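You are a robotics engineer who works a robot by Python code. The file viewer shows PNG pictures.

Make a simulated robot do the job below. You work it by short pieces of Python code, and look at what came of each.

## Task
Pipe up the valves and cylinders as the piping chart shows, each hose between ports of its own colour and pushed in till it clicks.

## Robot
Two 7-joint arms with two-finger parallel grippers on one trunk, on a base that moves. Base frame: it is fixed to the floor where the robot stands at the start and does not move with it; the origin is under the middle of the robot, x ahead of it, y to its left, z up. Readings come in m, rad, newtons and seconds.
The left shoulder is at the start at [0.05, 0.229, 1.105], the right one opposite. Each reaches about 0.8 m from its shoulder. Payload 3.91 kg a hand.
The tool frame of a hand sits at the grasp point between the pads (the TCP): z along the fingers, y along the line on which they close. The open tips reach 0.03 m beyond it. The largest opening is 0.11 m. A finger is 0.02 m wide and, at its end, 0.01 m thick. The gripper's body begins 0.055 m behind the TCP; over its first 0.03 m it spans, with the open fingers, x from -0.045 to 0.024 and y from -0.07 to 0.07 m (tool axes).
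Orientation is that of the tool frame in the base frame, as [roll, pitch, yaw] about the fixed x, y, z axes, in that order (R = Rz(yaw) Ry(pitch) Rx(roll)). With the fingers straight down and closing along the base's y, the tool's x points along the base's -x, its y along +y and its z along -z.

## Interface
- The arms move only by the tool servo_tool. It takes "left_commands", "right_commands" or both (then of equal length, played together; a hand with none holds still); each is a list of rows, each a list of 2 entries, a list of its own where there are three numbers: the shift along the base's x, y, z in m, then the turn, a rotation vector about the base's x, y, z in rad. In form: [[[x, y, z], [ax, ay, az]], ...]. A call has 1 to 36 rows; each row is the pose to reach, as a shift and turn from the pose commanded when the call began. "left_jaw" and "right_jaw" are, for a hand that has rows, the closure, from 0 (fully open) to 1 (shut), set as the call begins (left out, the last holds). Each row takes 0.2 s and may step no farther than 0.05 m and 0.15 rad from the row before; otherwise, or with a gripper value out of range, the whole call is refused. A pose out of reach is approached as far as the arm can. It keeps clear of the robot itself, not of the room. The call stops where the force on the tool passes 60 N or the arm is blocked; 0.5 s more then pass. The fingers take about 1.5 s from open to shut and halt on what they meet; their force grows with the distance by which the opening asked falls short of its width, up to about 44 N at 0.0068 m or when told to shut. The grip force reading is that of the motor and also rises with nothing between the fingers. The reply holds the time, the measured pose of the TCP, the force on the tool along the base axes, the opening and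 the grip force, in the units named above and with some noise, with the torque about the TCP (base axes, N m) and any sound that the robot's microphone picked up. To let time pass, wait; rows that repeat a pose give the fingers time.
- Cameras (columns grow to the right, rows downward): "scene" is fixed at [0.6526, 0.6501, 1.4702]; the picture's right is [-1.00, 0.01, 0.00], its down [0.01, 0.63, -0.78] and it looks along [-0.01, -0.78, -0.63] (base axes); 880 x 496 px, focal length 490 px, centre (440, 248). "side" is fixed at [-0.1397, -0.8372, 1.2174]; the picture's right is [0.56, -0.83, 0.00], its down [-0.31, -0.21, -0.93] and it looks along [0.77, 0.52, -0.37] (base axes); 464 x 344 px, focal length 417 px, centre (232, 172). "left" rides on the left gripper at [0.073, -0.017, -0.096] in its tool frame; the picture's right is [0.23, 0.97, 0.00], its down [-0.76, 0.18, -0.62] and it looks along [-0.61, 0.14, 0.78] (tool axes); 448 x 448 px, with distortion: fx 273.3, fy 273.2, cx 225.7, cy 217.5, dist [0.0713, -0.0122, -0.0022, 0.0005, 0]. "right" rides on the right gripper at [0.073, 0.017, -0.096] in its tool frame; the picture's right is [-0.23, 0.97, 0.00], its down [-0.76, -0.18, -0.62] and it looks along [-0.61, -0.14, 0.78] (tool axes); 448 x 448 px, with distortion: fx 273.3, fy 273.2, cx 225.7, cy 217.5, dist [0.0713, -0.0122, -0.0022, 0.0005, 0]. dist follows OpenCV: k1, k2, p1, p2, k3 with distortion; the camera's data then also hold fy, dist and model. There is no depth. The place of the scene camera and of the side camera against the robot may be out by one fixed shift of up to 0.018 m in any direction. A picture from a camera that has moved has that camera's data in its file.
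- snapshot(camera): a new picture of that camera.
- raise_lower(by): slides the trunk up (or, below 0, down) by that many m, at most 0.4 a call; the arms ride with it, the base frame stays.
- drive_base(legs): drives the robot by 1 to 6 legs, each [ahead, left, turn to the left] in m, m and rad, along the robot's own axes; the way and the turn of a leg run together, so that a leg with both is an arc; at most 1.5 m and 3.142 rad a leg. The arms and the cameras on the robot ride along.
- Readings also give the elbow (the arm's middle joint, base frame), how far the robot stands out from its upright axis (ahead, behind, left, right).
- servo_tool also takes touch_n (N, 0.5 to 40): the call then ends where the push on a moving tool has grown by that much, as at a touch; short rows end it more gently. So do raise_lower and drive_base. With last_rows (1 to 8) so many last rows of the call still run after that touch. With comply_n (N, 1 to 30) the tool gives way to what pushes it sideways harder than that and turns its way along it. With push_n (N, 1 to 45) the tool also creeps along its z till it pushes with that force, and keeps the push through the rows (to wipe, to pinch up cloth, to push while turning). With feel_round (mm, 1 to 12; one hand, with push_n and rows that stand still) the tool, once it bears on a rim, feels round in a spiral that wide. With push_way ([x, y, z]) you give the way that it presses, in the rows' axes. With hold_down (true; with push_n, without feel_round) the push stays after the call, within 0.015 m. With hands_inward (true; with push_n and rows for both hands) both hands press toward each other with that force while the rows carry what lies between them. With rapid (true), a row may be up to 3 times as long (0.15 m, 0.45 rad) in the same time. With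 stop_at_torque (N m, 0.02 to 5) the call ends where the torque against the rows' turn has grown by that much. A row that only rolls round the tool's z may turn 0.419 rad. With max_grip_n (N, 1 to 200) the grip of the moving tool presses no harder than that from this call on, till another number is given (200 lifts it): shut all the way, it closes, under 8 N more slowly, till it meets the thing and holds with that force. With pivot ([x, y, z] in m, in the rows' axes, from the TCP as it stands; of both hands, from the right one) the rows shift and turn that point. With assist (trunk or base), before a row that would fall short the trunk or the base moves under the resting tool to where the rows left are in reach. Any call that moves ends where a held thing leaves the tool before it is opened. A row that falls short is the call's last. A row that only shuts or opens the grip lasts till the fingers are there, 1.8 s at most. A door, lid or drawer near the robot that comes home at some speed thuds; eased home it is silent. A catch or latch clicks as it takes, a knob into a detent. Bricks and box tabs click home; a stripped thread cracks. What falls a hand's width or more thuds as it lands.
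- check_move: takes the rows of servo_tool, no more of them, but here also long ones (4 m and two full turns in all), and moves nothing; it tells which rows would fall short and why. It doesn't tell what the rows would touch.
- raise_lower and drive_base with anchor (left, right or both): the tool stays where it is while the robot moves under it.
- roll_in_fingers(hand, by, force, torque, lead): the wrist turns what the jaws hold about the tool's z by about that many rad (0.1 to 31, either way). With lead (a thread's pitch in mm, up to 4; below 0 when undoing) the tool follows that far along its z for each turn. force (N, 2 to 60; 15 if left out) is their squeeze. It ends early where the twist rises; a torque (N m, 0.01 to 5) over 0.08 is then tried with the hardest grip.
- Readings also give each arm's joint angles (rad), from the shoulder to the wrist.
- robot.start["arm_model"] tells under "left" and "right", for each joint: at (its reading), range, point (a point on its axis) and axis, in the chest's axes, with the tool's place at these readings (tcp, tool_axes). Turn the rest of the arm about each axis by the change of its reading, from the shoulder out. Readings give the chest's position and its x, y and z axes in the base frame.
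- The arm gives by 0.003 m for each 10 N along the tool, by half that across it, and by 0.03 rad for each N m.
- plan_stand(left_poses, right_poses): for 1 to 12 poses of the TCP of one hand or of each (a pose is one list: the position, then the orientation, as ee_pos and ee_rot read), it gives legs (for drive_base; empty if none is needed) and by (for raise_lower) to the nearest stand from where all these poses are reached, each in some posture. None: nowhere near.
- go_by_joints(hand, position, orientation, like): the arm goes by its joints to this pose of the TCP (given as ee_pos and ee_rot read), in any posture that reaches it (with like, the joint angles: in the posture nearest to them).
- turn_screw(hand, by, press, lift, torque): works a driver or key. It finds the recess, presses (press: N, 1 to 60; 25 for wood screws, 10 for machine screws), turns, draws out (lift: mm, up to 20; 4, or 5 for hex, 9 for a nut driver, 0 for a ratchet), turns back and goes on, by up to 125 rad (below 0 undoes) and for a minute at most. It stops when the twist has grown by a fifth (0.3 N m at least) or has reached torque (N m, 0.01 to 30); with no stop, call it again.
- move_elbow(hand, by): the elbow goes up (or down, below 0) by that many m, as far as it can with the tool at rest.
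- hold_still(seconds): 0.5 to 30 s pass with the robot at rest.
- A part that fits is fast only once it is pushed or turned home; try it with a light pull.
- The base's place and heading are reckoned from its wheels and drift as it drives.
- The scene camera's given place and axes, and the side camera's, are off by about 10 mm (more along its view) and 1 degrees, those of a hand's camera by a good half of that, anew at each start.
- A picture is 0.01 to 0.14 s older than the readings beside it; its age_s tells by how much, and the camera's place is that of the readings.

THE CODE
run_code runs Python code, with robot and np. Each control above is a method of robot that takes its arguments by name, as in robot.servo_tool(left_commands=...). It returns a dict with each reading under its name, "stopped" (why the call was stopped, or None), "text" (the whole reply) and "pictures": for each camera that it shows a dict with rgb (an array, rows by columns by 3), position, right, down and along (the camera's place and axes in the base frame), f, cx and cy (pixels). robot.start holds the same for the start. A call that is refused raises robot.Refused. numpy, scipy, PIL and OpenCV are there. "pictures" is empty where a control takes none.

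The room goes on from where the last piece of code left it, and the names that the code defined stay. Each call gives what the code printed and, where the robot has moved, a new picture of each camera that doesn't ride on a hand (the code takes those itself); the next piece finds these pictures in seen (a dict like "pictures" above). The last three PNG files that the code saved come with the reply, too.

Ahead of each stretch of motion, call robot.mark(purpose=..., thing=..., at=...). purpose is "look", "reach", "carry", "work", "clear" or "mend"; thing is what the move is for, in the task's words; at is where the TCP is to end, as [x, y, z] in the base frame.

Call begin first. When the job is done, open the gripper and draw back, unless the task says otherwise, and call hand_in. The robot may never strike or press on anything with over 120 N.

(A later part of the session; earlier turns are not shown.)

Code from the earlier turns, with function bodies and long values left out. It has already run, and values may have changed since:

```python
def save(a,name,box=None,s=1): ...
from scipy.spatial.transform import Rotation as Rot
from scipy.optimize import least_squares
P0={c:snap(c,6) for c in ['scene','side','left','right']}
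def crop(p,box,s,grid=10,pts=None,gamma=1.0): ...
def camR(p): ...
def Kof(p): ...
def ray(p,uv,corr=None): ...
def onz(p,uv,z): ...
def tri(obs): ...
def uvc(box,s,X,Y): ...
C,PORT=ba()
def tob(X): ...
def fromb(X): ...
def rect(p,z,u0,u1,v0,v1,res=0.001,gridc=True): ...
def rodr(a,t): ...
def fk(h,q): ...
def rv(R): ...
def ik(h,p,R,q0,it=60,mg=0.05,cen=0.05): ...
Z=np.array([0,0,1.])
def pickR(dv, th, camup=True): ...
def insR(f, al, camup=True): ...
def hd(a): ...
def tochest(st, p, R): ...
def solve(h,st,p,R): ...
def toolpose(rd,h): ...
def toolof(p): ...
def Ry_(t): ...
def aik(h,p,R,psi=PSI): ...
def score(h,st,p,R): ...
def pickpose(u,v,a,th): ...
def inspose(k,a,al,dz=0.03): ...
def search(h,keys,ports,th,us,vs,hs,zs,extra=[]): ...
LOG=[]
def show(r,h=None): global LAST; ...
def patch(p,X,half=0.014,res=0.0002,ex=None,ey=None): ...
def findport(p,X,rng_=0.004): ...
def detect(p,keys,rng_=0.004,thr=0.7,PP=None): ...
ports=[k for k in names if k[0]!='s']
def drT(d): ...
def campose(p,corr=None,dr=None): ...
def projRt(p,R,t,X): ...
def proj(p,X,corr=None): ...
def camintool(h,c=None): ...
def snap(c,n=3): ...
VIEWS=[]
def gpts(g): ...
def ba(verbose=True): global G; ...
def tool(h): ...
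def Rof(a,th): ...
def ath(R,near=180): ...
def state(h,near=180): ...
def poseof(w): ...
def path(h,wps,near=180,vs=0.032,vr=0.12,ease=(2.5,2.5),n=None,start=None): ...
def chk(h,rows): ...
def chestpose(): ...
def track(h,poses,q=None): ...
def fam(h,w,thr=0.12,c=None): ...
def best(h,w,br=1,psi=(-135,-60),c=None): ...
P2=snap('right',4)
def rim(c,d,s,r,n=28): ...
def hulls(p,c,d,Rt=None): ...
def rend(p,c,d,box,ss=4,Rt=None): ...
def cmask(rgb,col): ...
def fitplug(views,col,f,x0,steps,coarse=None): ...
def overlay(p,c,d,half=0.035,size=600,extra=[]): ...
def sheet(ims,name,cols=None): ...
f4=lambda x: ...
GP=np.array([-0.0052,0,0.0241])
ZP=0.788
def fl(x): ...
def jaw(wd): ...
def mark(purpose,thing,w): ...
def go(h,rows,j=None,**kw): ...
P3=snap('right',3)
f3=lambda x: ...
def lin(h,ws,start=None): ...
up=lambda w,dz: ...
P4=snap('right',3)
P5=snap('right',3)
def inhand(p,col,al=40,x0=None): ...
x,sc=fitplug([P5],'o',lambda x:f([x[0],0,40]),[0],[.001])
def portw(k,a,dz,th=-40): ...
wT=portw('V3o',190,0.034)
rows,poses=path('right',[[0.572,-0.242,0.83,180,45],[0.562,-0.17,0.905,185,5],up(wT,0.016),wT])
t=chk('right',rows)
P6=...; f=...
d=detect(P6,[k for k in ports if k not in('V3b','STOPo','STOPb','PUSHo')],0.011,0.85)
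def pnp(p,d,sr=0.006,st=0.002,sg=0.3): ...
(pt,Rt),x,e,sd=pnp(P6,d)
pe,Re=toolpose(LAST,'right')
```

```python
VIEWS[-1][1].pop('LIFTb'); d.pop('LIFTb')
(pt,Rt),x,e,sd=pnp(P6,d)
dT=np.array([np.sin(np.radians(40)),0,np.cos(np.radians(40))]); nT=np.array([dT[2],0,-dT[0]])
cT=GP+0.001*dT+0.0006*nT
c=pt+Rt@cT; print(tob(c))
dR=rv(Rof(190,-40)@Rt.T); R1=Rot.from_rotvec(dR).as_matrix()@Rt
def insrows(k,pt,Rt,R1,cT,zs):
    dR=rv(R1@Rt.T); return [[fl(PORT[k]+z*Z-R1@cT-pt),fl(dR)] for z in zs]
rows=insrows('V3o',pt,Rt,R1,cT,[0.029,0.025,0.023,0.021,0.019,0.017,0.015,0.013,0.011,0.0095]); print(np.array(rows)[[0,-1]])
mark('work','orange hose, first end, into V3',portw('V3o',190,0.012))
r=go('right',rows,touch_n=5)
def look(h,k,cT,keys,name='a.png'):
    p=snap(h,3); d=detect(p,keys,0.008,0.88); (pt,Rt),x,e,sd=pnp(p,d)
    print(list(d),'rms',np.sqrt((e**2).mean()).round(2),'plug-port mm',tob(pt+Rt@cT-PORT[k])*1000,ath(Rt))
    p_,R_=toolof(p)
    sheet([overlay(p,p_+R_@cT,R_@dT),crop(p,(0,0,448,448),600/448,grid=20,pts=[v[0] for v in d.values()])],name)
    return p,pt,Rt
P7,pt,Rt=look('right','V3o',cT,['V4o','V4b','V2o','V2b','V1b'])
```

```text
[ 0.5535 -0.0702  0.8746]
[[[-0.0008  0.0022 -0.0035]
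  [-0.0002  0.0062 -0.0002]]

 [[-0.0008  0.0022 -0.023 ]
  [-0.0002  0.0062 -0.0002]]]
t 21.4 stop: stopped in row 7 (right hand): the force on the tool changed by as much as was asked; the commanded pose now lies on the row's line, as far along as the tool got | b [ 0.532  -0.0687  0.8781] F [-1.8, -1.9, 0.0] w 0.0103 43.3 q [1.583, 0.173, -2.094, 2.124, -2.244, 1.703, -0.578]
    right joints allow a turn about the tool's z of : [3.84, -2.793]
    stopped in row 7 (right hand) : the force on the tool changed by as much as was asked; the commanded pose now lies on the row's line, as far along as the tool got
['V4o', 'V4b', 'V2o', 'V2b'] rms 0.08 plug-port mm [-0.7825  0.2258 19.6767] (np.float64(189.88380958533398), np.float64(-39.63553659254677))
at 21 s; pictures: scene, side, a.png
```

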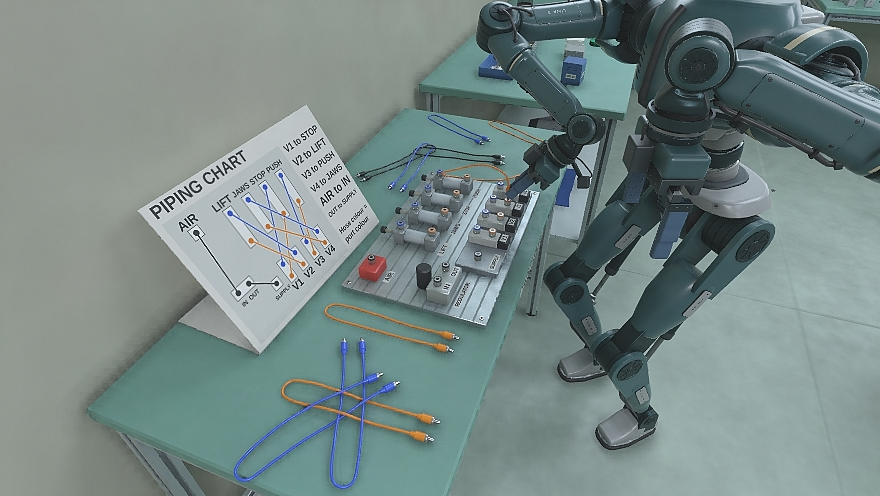

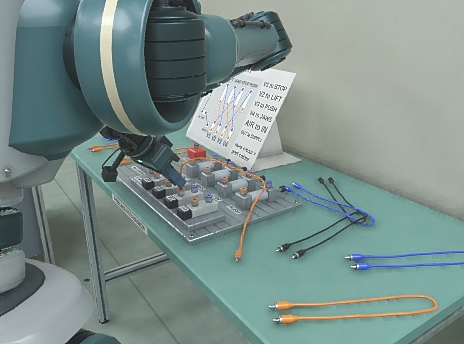

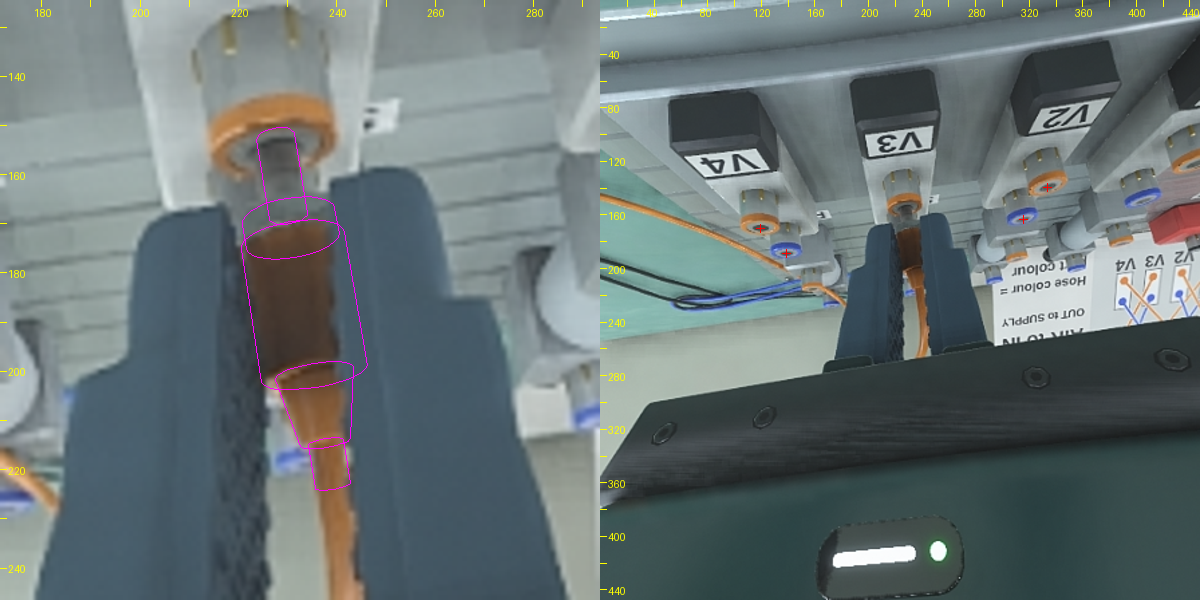

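```python
r=go('right',[[[0,0,0],[0,0,0]]]*3,push_n=25,push_way=[0,0,-1],feel_round=2)
print(r['text'])
P8,pt,Rt=look('right','V3o',cT,['V4o','V4b','V2o','V2b','V1b'])
```

```text
t 25.6 stop: stopped in row 3 (right hand): it sank and bears again, or is held from two sides; the commanded pose is now the measured one | b [ 0.5301 -0.0706  0.8679] F [-2.8, -2.0, 2.0] w 0.0104 44.1 q [1.548, 0.108, -2.155, 2.105, -2.323, 1.778, -0.49]
    left_mean force : [0.02, 0.0, 0.1]
    right_mean force : [-2.05, -1.4, 11.53]
    right joints allow a turn about the tool's z of : [3.665, -2.793]
    the right tool went since the first touch : [-0.0024, 0.0, -0.0087]
    heard : snap
    stopped in row 3 (right hand) : it sank and bears again, or is held from two sides; the commanded pose is now the measured one
clock: 25.6
left_ee_pos: [0.3752, 0.1516, 1.1028]
left_ee_rot: [3.141, 0.005, 3.119]
left_contact_force: [-0.7, -0.2, -0.1]
left_mean force: [0.02, 0.0, 0.1]
left_ft_torque: [0.01, -0.01, -0.01]
left_width: 0.1101
left_gripper_force: 0.1
left_joint angles: [1.766, 1.239, -1.379, 1.897, -1.382, 1.901, -2.758]
left_elbow: [0.1089, 0.245, 1.189]
right_ee_pos: [0.4673, -0.2601, 0.8679]
right_ee_rot: [3.121, 0.794, 2.924]
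right_contact_force: [-2.8, -2.0, 2.0]
right_mean force: [-2.05, -1.4, 11.53]
right_ft_torque: [-0.06, 0.01, -0.04]
right_width: 0.0104
right_gripper_force: 44.1
right_joint angles: [1.548, 0.108, -2.155, 2.105, -2.323, 1.778, -0.49]
right_elbow: [0.5119, -0.4292, 1.1444]
right joints allow a turn about the tool's z of: [3.665, -2.793]
the right tool went since the first touch: [-0.0024, 0.0, -0.0087]
trunk travel left (down, up): [-0.385, 0.118]
robot x, y, heading: [0.0973, -0.2954, 0.285]
stands out: [0.443, 0.295, 0.58, 0.317]
chest position: [0.096, -0.2957, 1.164]
chest axes: [[0.9583, 0.2856, 0.0005], [-0.2856, 0.9583, 0.0], [-0.0005, -0.0002, 1.0]]
heard: snap
stopped in row 3 (right hand): it sank and bears again, or is held from two sides; the commanded pose is now the measured one
['V4o', 'V4b'] rms 0.15 plug-port mm [-1.6082 -0.1549 11.2823] (np.float64(190.0948917694814), np.float64(-45.52497611621601))
at 26 s; pictures: scene, side, a.png
```

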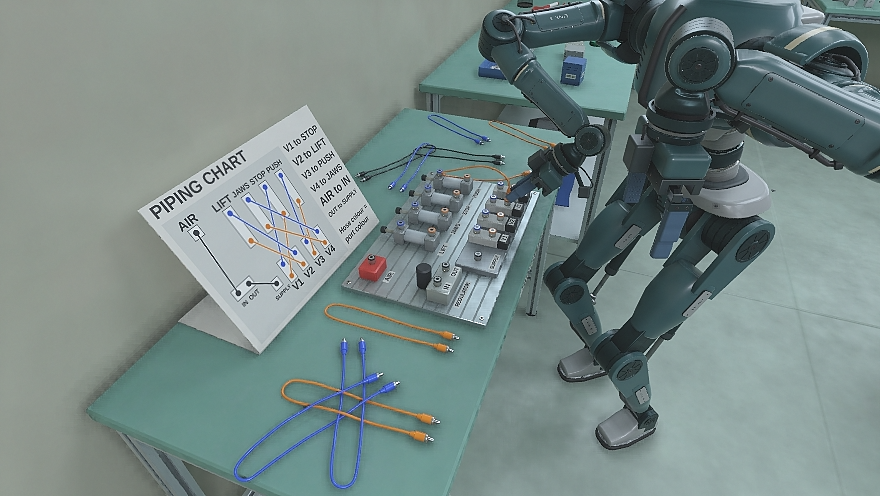

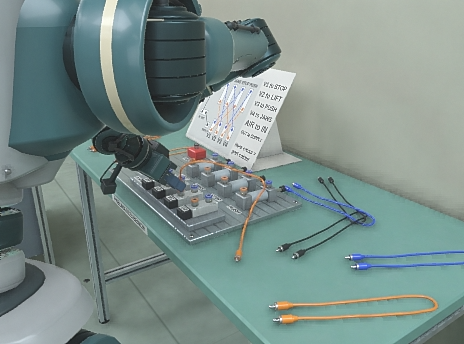

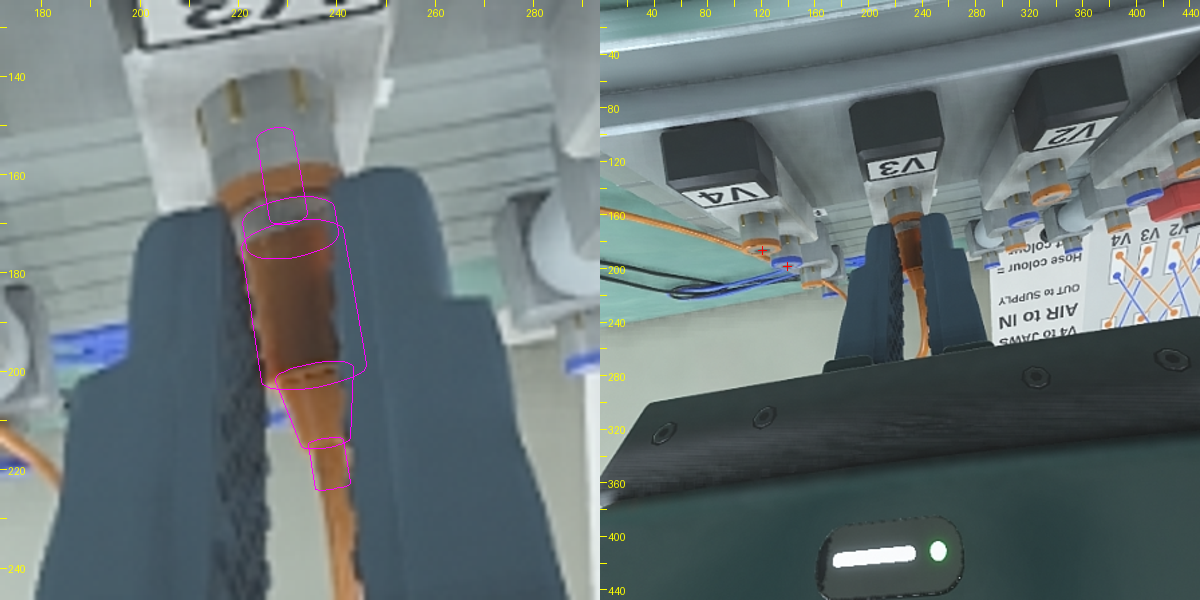

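```python
r=go('right',[[[0,0,z],[0,0,0]] for z in (.001,.002,.003,.003,.003)],touch_n=9)
P9,pt,Rt=look('right','V3o',cT,['V4o','V4b','V2o','V2b','V1b'])
ps=snap('side',4); pc=snap('scene',4)
sheet([crop(ps,(140,130,320,280),4.5),crop(pc,(410,130,560,250),5.5)],'b.png')
```

```text
t 26.7 stop: None | b [ 0.5304 -0.0705  0.8681] F [-3.6, 0.7, -6.1] w 0.0104 44.1 q [1.55, 0.113, -2.152, 2.108, -2.318, 1.77, -0.496]
    left_mean force : [0.06, 0.08, 0.01]
    right_mean force : [-2.33, 0.06, -6.58]
    right joints allow a turn about the tool's z of : [3.665, -2.793]
['V4o', 'V4b'] rms 0.11 plug-port mm [-1.3533 -0.0725 11.4201] (np.float64(189.94406779601445), np.float64(-44.983457491541834))
at 27 s; pictures: scene, side, a.png, b.png
```

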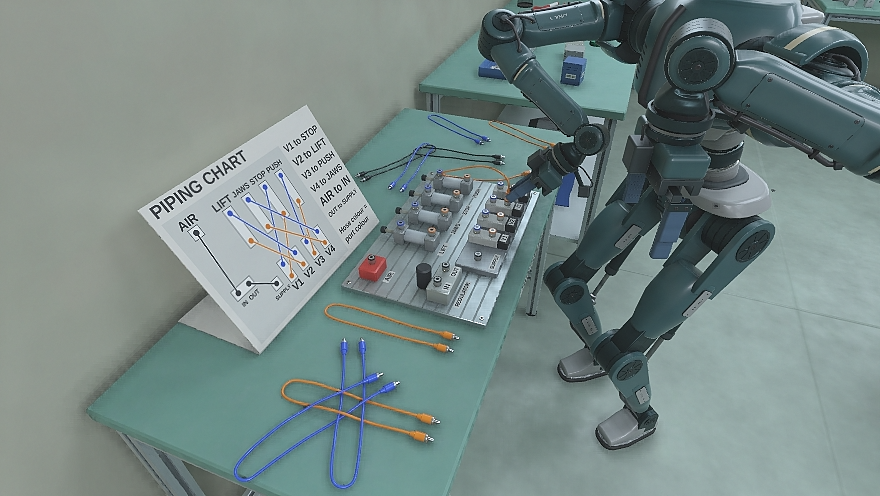

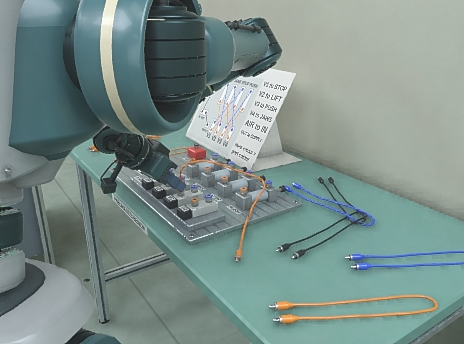

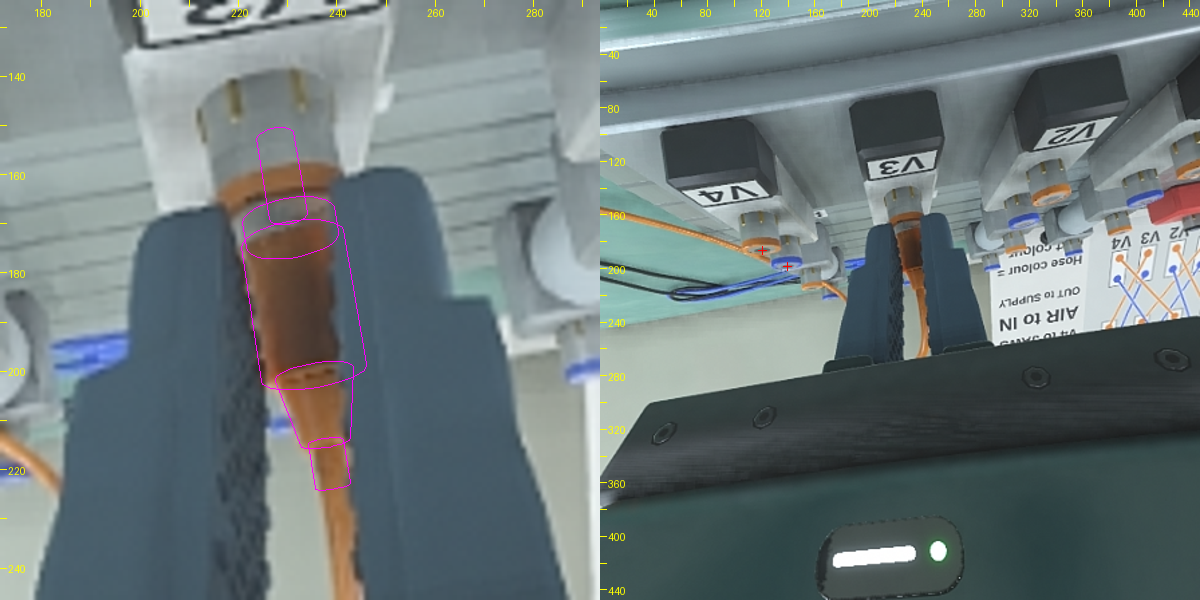

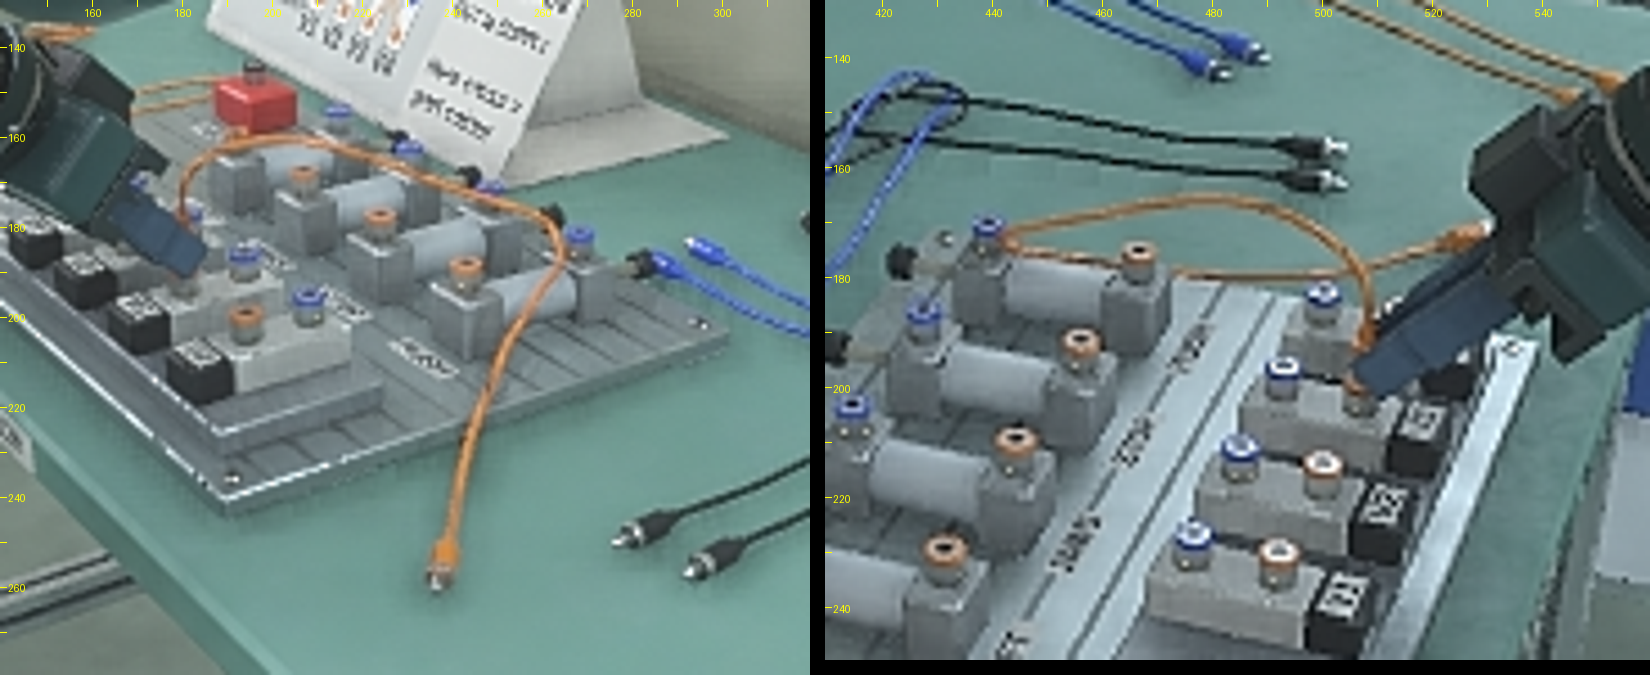

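```python
def locate(views,col,x0,coarse=0.006):
    x,sc=fitplug(views,col,f3,x0,[.002,.002,10],coarse); print('plug',x,round(sc,2)); return x
g=tob(onz(ps,(237.5,253),ZP)); print(g)
x=locate([ps,pc],'o',[g[0],g[1],215])
sheet([overlay(ps,*f3(x),size=400),overlay(pc,*f3(x),size=400),rect(ps,ZP,0.48,0.8,-0.4,-0.1,0.0006)],'a.png')
wH=np.r_[x[:2],ZP+0.02,x[2],50]
print(best('right',wH))
s0=state('right')
def retreat(s0,d=0.035): return np.r_[s0[:3]-d*tob(Rof(s0[3],s0[4])[:,2]),s0[3:]]
wps=[retreat(s0),[0.53,-0.17,0.90,200,-5],up(wH,0.035)-[0,0,0,0,8],wH]
rows,poses=path('right',wps); print(len(rows),chk('right',rows))
```

```text
[ 0.5575 -0.2815  0.788 ]
plug [  0.5561  -0.2862 228.4661] 0.5
(np.float64(0.41957004102019546), array([ 1.4523,  0.7735, -2.1368,  1.7566, -1.1651,  1.5876, -2.4442]))
20 every row is in reach
at 27 s; pictures: scene, side, a.png
```

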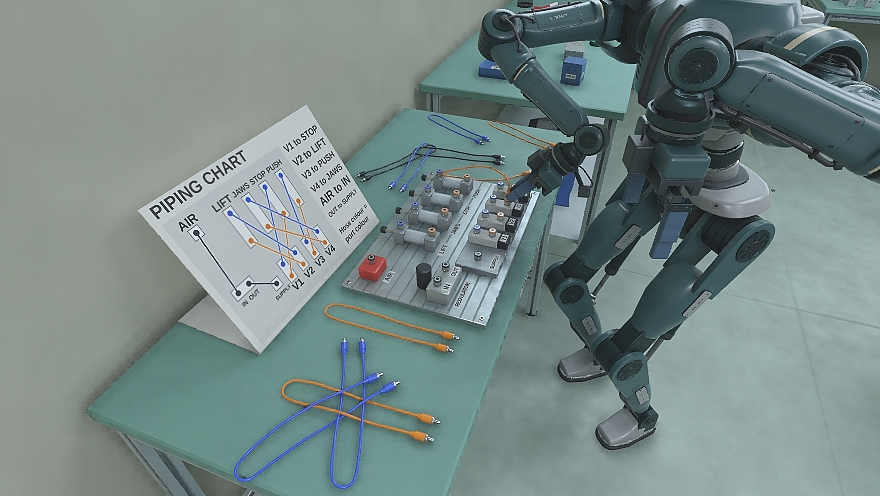

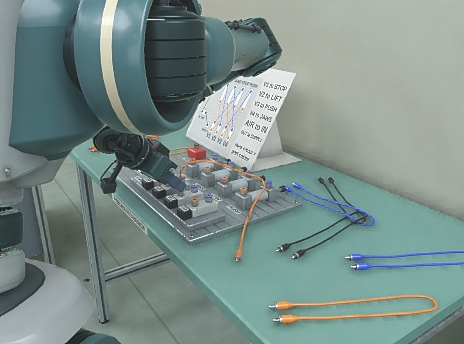

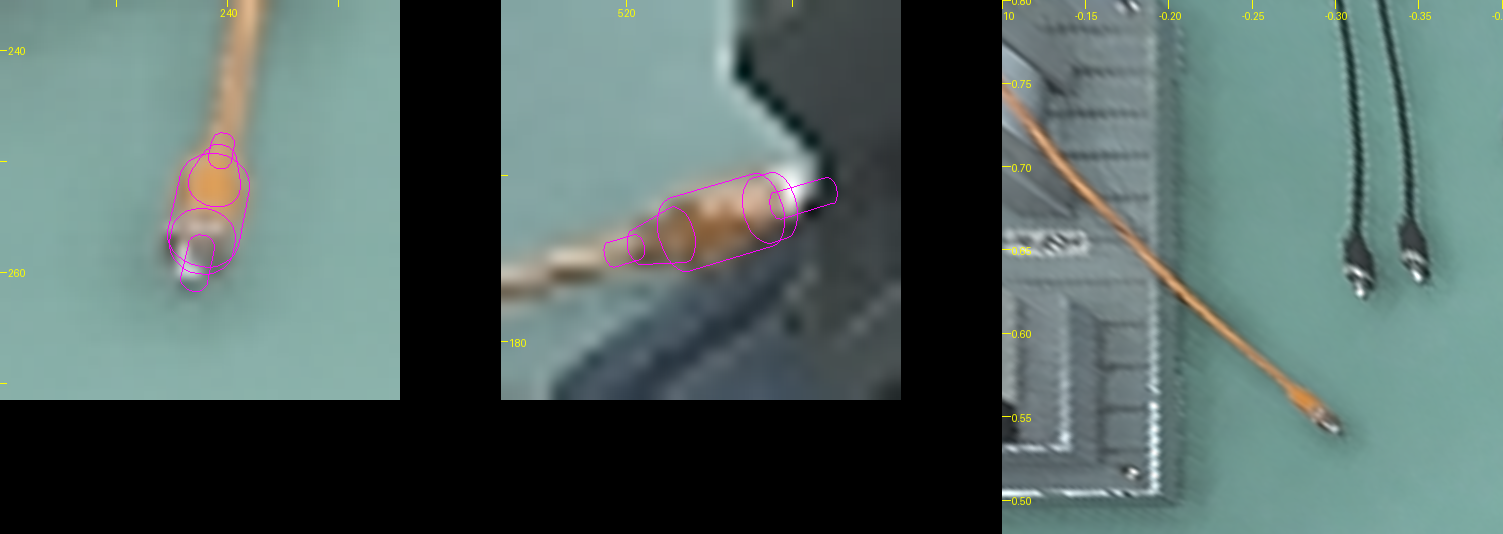

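```python
CH={k:tob(tri([(P0['scene'],a),(P0['side'],b)])) for k,(a,b) in dict(tl=((138,211),(218,58)),tr=((306,105),(296,73)),br=((378.5,221),(251,171)),bl=((259,353),(185.5,136))).items()}
print(CH)
DONE=['V3o']
def boxes():
    B=[('board',.503,.799,-.198,.268,.795),('manifold',.518,.61,-.162,.145,.807),('reg',.575,.627,.168,.253,.828),('knob',.625,.657,.194,.226,.852),('air',.728,.776,.19,.24,.825)]
    for i in (1,2,3,4):
        v=tob(PORT['V%do'%i])[1]; B.append(('V%d'%i,.515,.603,v-.013,v+.013,.831))
    for k in ('LIFT','JAWS','STOP','PUSH'):
        v=tob(PORT[k+'o'])[1]; B.append((k,.659,.759,v-.014,v+.014,.829)); B.append((k+'rod',.759,.802,v-.007,v+.007,.82))
    for k in ports:
        u,v,z=tob(PORT[k]); B.append((k,u-.007,u+.007,v-.007,v+.007,z))
        if k in DONE: B.append((k+'plug',u-.006,u+.006,v-.006,v+.006,z+.028))
    return B
def boxpts(x0,x1,y0,y1,z0,z1,st=0.008):
    g=[np.linspace(a,b,max(2,int(np.ceil((b-a)/st))+1)) for a,b in((x0,x1),(y0,y1),(z0,z1))]
    X=np.stack(np.meshgrid(*g,indexing='ij'),-1).reshape(-1,3)
    m=((X==[x0,y0,z0])|(X==[x1,y1,z1])).any(1); return X[m]
def grippts(h,wd=0.02):
    sg=1 if h=='right' else -1
    out={'body':boxpts(-.045,.024,-.06,.06,-.108,-.055),'cam':boxpts(.066,.108,sg*.017-.018,sg*.017+.018,-.13,-.088),'wrist':boxpts(-.04,.04,-.04,.04,-.235,-.108,0.012)}
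    out['fing']=np.vstack([boxpts(-.0096,.0096,wd/2,wd/2+.01,0,.027,.005),boxpts(-.0096,.0096,-wd/2-.01,-wd/2,0,.027,.005),boxpts(-.01,.01,wd/2,wd/2+.016,-.055,0.004),boxpts(-.01,.01,-wd/2-.016,-wd/2,-.055,0.004)])
    return out
GPTS={}
def clear(h,poses,wd=0.02,skip=()):
    if (h,wd) not in GPTS: GPTS[h,wd]=grippts(h,wd)
    B=[b for b in boxes() if b[0] not in skip]; A=np.array([b[1:] for b in B]); res={}
    e1=CH['bl']-CH['br']; L1=np.linalg.norm(e1); e1=e1/L1; e2=(CH['tr']+CH['tl']-CH['br']-CH['bl'])/2; e2=e2-(e2@e1)*e1; L2=np.linalg.norm(e2); e2/=L2; e3=np.cross(e1,e2)
    for i,(p,R) in enumerate(poses):
        for nm,X in GPTS[h,wd].items():
            Y=tob(p+X@R.T)
            D=np.stack([np.maximum(A[:,0]-Y[:,0,None],Y[:,0,None]-A[:,1]),np.maximum(A[:,2]-Y[:,1,None],Y[:,1,None]-A[:,3]),Y[:,2,None]-A[:,4]],-1)
            s=(np.linalg.norm(np.maximum(D,0),axis=-1)+np.minimum(D.max(-1),0)).min(0); j=np.argmin(s); c=[(s[j],B[j][0])]
            q=Y-CH['br']; a,b_,n=q@e1,q@e2,q@e3
            c.append((np.sqrt(np.maximum(np.maximum(-a,a-L1),0)**2+np.maximum(np.maximum(-b_,b_-L2),0)**2+n*n).min(),'chart'))
            c.append((1.04-Y[:,0].max(),'wall'))
            if nm!='fing': c.append((Y[:,2].min()-.782,'table'))
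            m=min(c)
            if nm not in res or m[0]<res[nm][0]/1000: res[nm]=(round(m[0]*1000,1),m[1],i)
    return {k:(float(v[0]),v[1],v[2]) for k,v in res.items()}
for th in (50,45,40): print(th,clear('right',[poseof(np.r_[x[:2],ZP,x[2],th])]))
print(clear('right',poses,skip=('V3oplug','V3o')))
```

```text
{'tl': array([0.9875, 0.4591, 1.049 ]), 'tr': array([0.9736, 0.037 , 1.0465]), 'br': array([0.828 , 0.0425, 0.787 ]), 'bl': array([0.8466, 0.4619, 0.7845])}
50 {'body': (13.4, 'board', 0), 'cam': (119.7, 'V4o', 0), 'wrist': (28.7, 'V4', 0), 'fing': (44.2, 'board', 0)}
45 {'body': (20.8, 'board', 0), 'cam': (128.6, 'V4o', 0), 'wrist': (38.1, 'V4', 0), 'fing': (48.6, 'board', 0)}
40 {'body': (28.0, 'board', 0), 'cam': (135.0, 'board', 0), 'wrist': (46.8, 'V4b', 0), 'fing': (52.4, 'board', 0)}
{'body': (24.4, 'V4b', 19), 'cam': (76.5, 'table', 0), 'wrist': (41.4, 'V4b', 19), 'fing': (15.8, 'V3', 0)}
at 27 s; pictures: none, as the robot has not moved
```

```python
def shift(rows,off,pre=0):
    off=np.array(off,float); return [[fl(off),[0,0,0]]]*pre+[[fl(np.array(a)+off),b] for a,b in rows]
mark('reach','orange hose, second end',wH)
r=go('right',shift(rows,[0,0,-0.0025],2),jaw(0.024))
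def hoverlook(h,col,x0,coarse=0.006,name='a.png'):
    p=snap(h,3); x=locate([p],col,x0,coarse); s=state(h,x[2]); print('hand',s)
    sheet([overlay(p,*f3(x)),crop(p,(0,0,448,448),600/448,grid=20)],name); return p,x
p,x=hoverlook('right','o',x)
```

```text
t 31.6 stop: None | b [ 0.5633 -0.2749  0.829 ] F [-0.5, -0.3, 0.3] w 0.0242 0.1 q [1.436, 0.789, -2.11, 1.775, -1.185, 1.593, -2.428]
    right joints allow a turn about the tool's z of : [5.585, -0.524]
plug [  0.5564  -0.2857 226.5892] 1.0
hand [  0.554   -0.2885   0.808  228.5289  49.378 ]
at 32 s; pictures: scene, side, a.png
```

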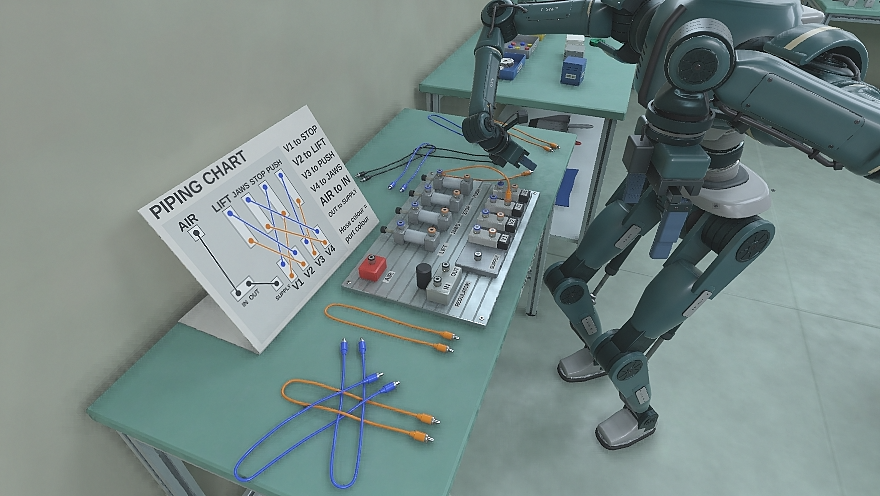

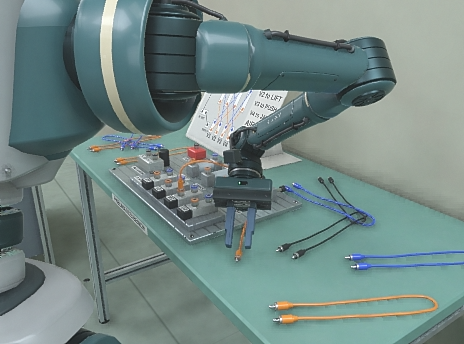

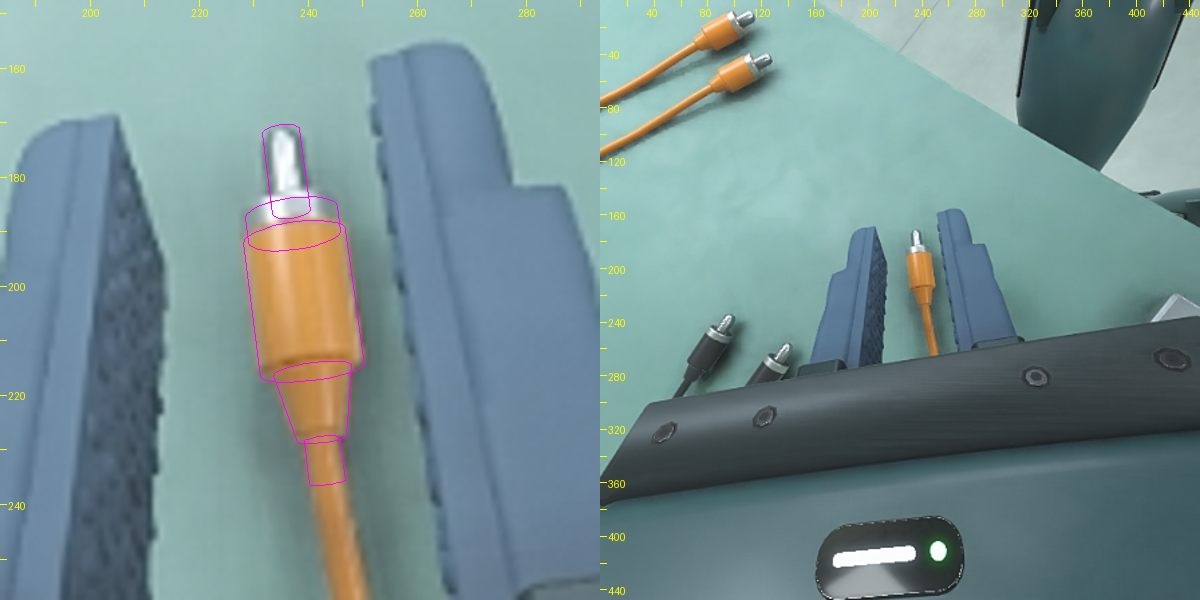

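```python
def pick(h,x,th=50,thing='hose'):
    w=np.array([x[0],x[1],ZP,x[2],th]); z0=state(h,x[2])[2]-ZP
    zs=[z for z in (.034,.029,.024,.019,.014,.009) if z<z0-.003]+[.005,.002,.0008,-.0002,-.0012,-.0022,-.0032,-.0042]
    r=go(h,lin(h,[up(w,z) for z in zs]),touch_n=2.5); s=state(h,x[2]); print('at',s)
    if not r['stopped'] or abs(s[2]-ZP)>0.003: print('UNEXPECTED'); return False
    r=go(h,[[[0,0,0.0003],[0,0,0]]]*3,1.0)
    return 0.009<r[h+'_width']<0.0125
def carry(h,wps,thing,near=180,run=True,skip=(),**kw):
    rows,poses=path(h,wps,near=near,**kw); t=chk(h,rows); cl=clear(h,poses[2:],0.012,skip); print(len(rows),t,cl)
    if run and t.startswith('every') and min(v[0] for v in cl.values())>4:
        mark('carry',thing,wps[-1]); r=go(h,rows); return not r['stopped']
    return False
cT=GP+0.0005*dT+0.0004*nT
def aim(h,k,name='a.png',ex=()):
    p=snap(h,3); keys=[q for q in ports if q not in DONE and q not in ex]
    t=campose(p)[1]; keys=[q for q in keys if (t[2]-PORT[q][2])/np.linalg.norm(t-PORT[q])>0.26]
    d=detect(p,keys,0.008,0.9)
    while True:
        (pt,Rt),x,e,sd=pnp(p,d); en=np.linalg.norm(e,axis=1)
        if en.max()<0.8 or len(d)<=1: break
        d.pop(list(d)[np.argmax(en)])
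    print(list(d),'rms',np.sqrt((e**2).mean()).round(2),'shift',x[3:]*1000,'sd',sd[3:]*1000,'\nplug-port mm',tob(pt+Rt@cT-PORT[k])*1000,np.round(ath(Rt),1))
    p_,R_=toolof(p)
    sheet([overlay(p,p_+R_@cT,R_@dT),crop(p,(0,0,448,448),600/448,grid=20,pts=[v[0] for v in d.values()])],name)
    return p,pt,Rt,d
if pick('right',x):
    wT=portw('PUSHo',198,0.036); s=state('right',x[2])
    if carry('right',[s+[0,0,0.04,0,-5],[0.61,-0.23,0.905,210,5],up(wT,0.016),wT],'orange hose, second end, to PUSH',near=x[2]):
        p,pt,Rt,d=aim('right','PUSHo')
```

```text
t 34.1 stop: stopped in row 10 (right hand): the force on the tool changed by as much as was asked; the commanded pose now lies on the row's line, as far along as the tool got | b [ 0.5675 -0.2715  0.8073] F [-0.4, -0.9, 0.3] w 0.0242 0.0 q [1.382, 0.763, -2.107, 1.691, -1.182, 1.571, -2.449]
    right joints allow a turn about the tool's z of : [5.585, -0.524]
    stopped in row 10 (right hand) : the force on the tool changed by as much as was asked; the commanded pose now lies on the row's line, as far along as the tool got
at [  0.5565  -0.2853   0.7884 226.2819  50.1291]
t 35.0 stop: None | b [ 0.5677 -0.2743  0.8086] F [0.8, -0.3, 0.1] w 0.01 43.7 q [1.386, 0.764, -2.107, 1.695, -1.182, 1.573, -2.447]
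    left_mean force : [0.02, 0.16, -0.29]
    right_mean force : [0.27, -0.25, 0.3]
    right joints allow a turn about the tool's z of : [5.585, -0.524]
18 every row is in reach {'body': (57.8, 'V4b', 0), 'cam': (59.1, 'V4', 15), 'wrist': (88.4, 'V4b', 0), 'fing': (24.3, 'PUSHo', 15)}
t 39.0 stop: None | b [ 0.6548 -0.1437  0.89  ] F [0.0, 0.4, -0.4] w 0.01 43.9 q [1.557, 0.799, -2.072, 2.274, -2.587, 1.484, -1.084]
    right joints allow a turn about the tool's z of : [4.538, -2.269]
['PUSHo', 'STOPb', 'STOPo'] rms 0.06 shift [-1.0765 -0.2775  1.7858] sd [0.614  0.3066 0.4137] 
plug-port mm [ 0.6803 -0.2731 34.9011] [197.7 -40.2]
at 39 s; pictures: scene, side, a.png
```

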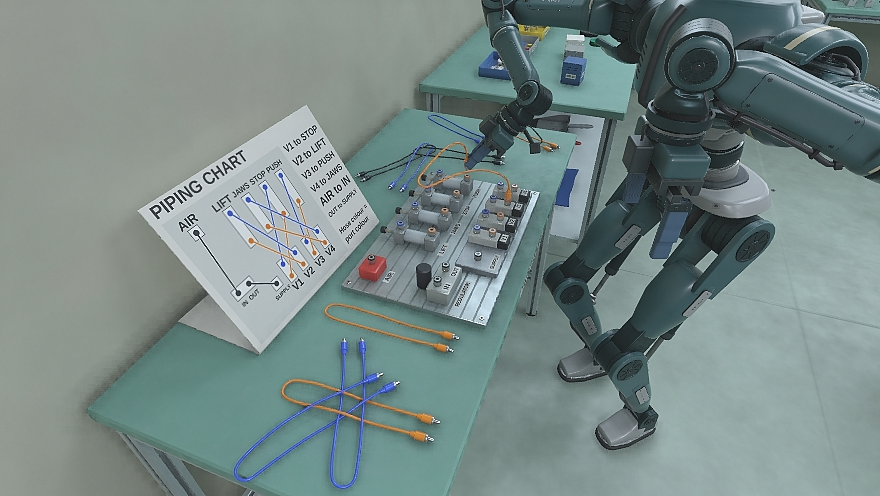

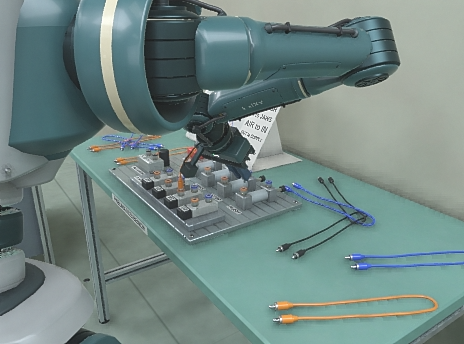

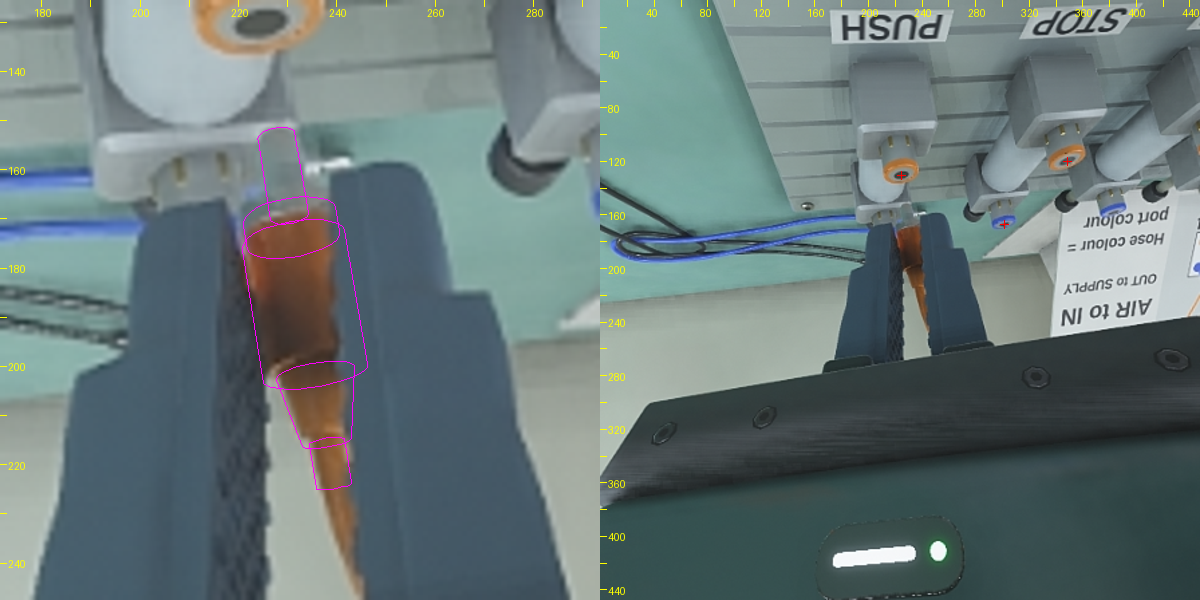

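```python
pS=snap('side',6); pC=snap('scene',6)
ims=[crop(q,(205,140,260,235),8,gamma=0.55) for q in (P6,P9,p)]
sheet(ims,'a.png')
c=pt+Rt@cT
sheet([overlay(pS,c,Rt@dT,size=500),overlay(pC,c,Rt@dT,size=500),crop(pC,(400,120,540,230),4.5)],'b.png')
```

```text
at 39 s; pictures: a.png, b.png
```

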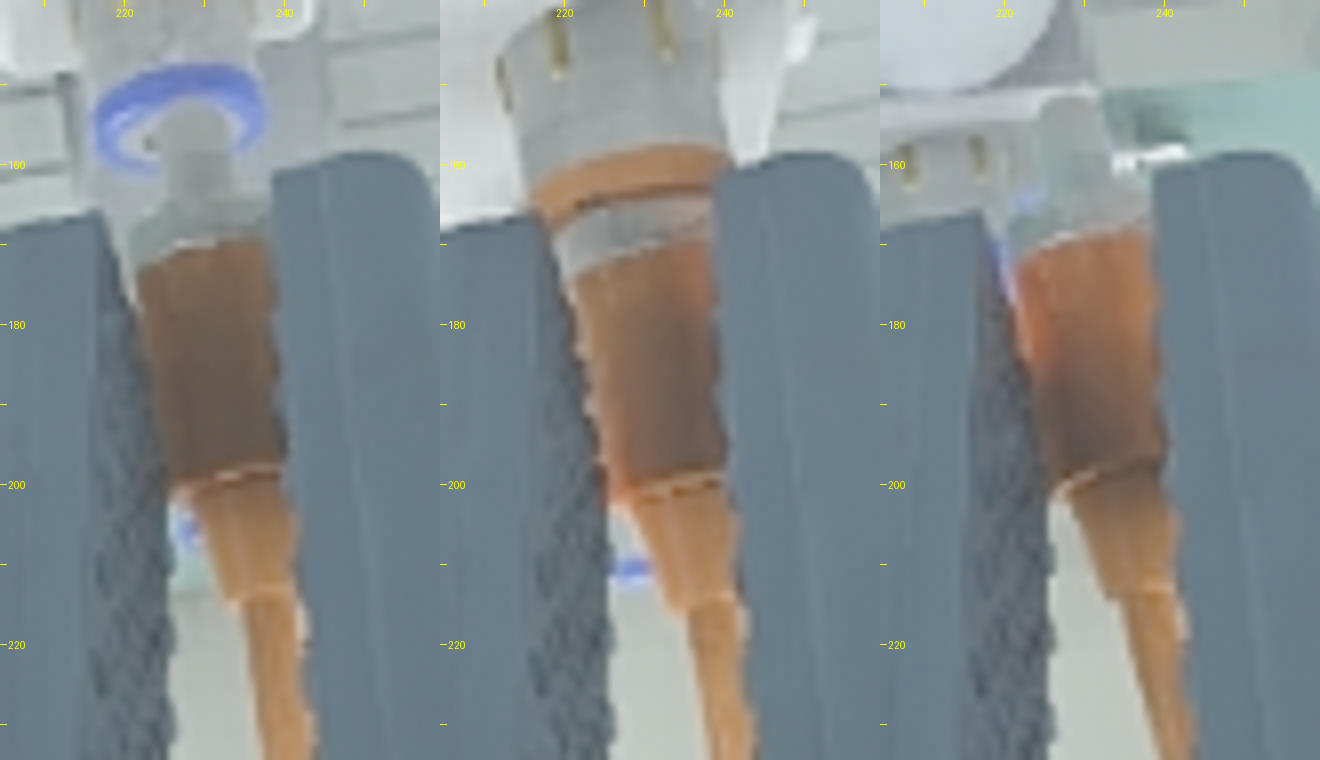

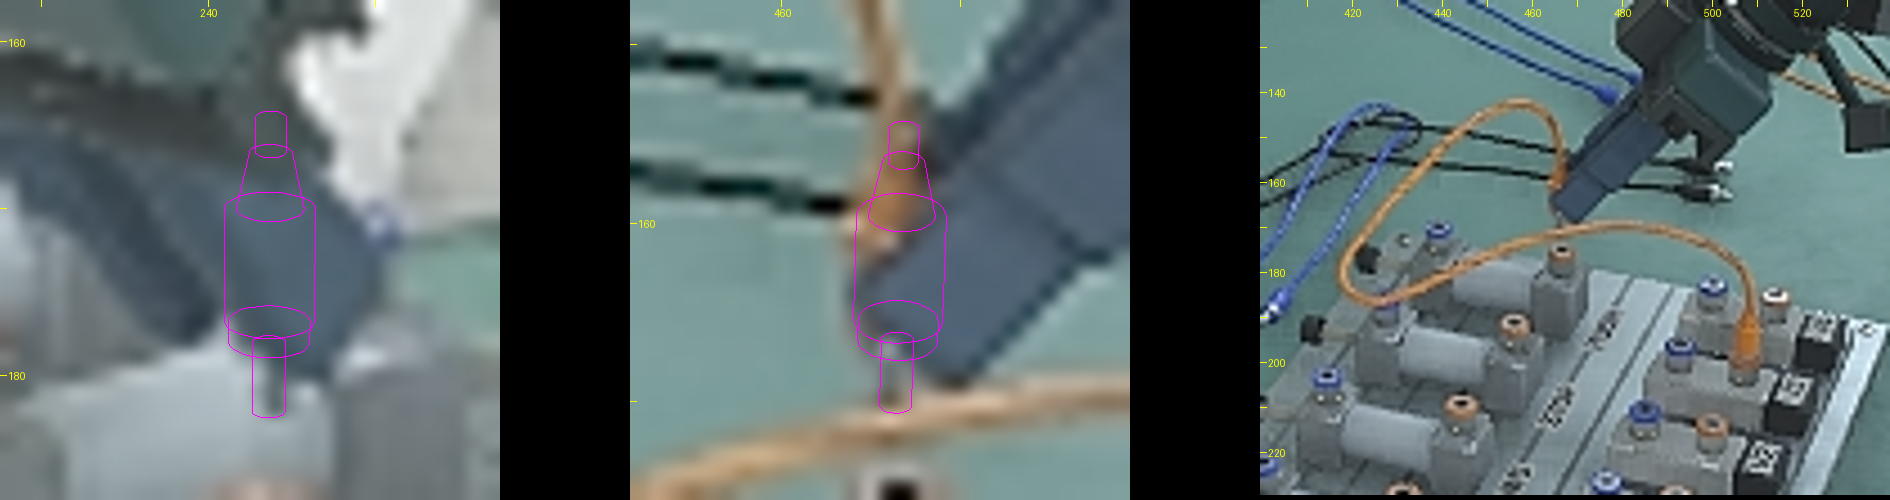

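```python
cT=GP+0.001*dT+0.0002*nT
def insert(h,k,pt,Rt,thing,tn=20,dxy=(0,0),al=40):
    a,_=ath(Rt); R1=Rof(a,-al); z0=(pt+Rt@cT-PORT[k])[2]
    zs=[z for z in (0.045,0.040,0.035,0.030) if z<z0-0.003]+[0.026,0.0235,0.021,0.0185,0.016,0.0135,0.011,0.009,0.007,0.005,0.003,0.001]
    rows=shift(insrows(k,pt,Rt,R1,cT,zs),fromb([dxy[0],dxy[1],0]))
    mark('work',thing,portw(k,a,0.012))
    z1=tool(h)[0][2]
    r=go(h,rows,touch_n=tn); print('height over port about',round((z0+tool(h)[0][2]-z1)*1000,1))
    return r
def pull(h,k):
    r=go(h,[[[0,0,z],[0,0,0]] for z in (.0015,.003,.003,.003)],touch_n=12)
    F=r.get(h+'_mean force',r[h+'_contact_force']); ok=F[2]<-3
    if ok and k not in DONE: DONE.append(k)
    print('HOLDS' if ok else 'NOT HELD',F); return ok
def view(h,name='a.png'):
    p=snap(h,3); sheet([crop(p,(185,115,285,235),5,gamma=.7),crop(p,(0,0,448,448),600/448,grid=20)],name); return p
r=insert('right','PUSHo',pt,Rt,'orange hose, second end, into PUSH')
if 'snap' in str(r.get('heard')): pull('right','PUSHo')
p=view('right')
```

```text
t 42.4 stop: stopped in row 13 (right hand): the force on the tool changed by as much as was asked; the commanded pose now lies on the row's line, as far along as the tool got | b [ 0.6528 -0.142   0.8689] F [-2.7, -1.3, 4.1] w 0.01 44.1 q [1.501, 0.775, -2.093, 2.236, -2.644, 1.475, -1.054]
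    right joints allow a turn about the tool's z of : [4.538, -2.269]
    heard : snap
    stopped in row 13 (right hand) : the force on the tool changed by as much as was asked; the commanded pose now lies on the row's line, as far along as the tool got
height over port about 14.0
t 43.4 stop: None | b [ 0.6534 -0.142   0.8692] F [-2.6, 0.8, -2.9] w 0.01 44.0 q [1.508, 0.784, -2.089, 2.236, -2.63, 1.457, -1.072]
    left_mean force : [-0.15, -0.03, 0.06]
    right_mean force : [-2.21, 0.88, -2.49]
    right joints allow a turn about the tool's z of : [4.538, -2.269]
NOT HELD [-2.21, 0.88, -2.49]
at 43 s; pictures: scene, side, a.png
```

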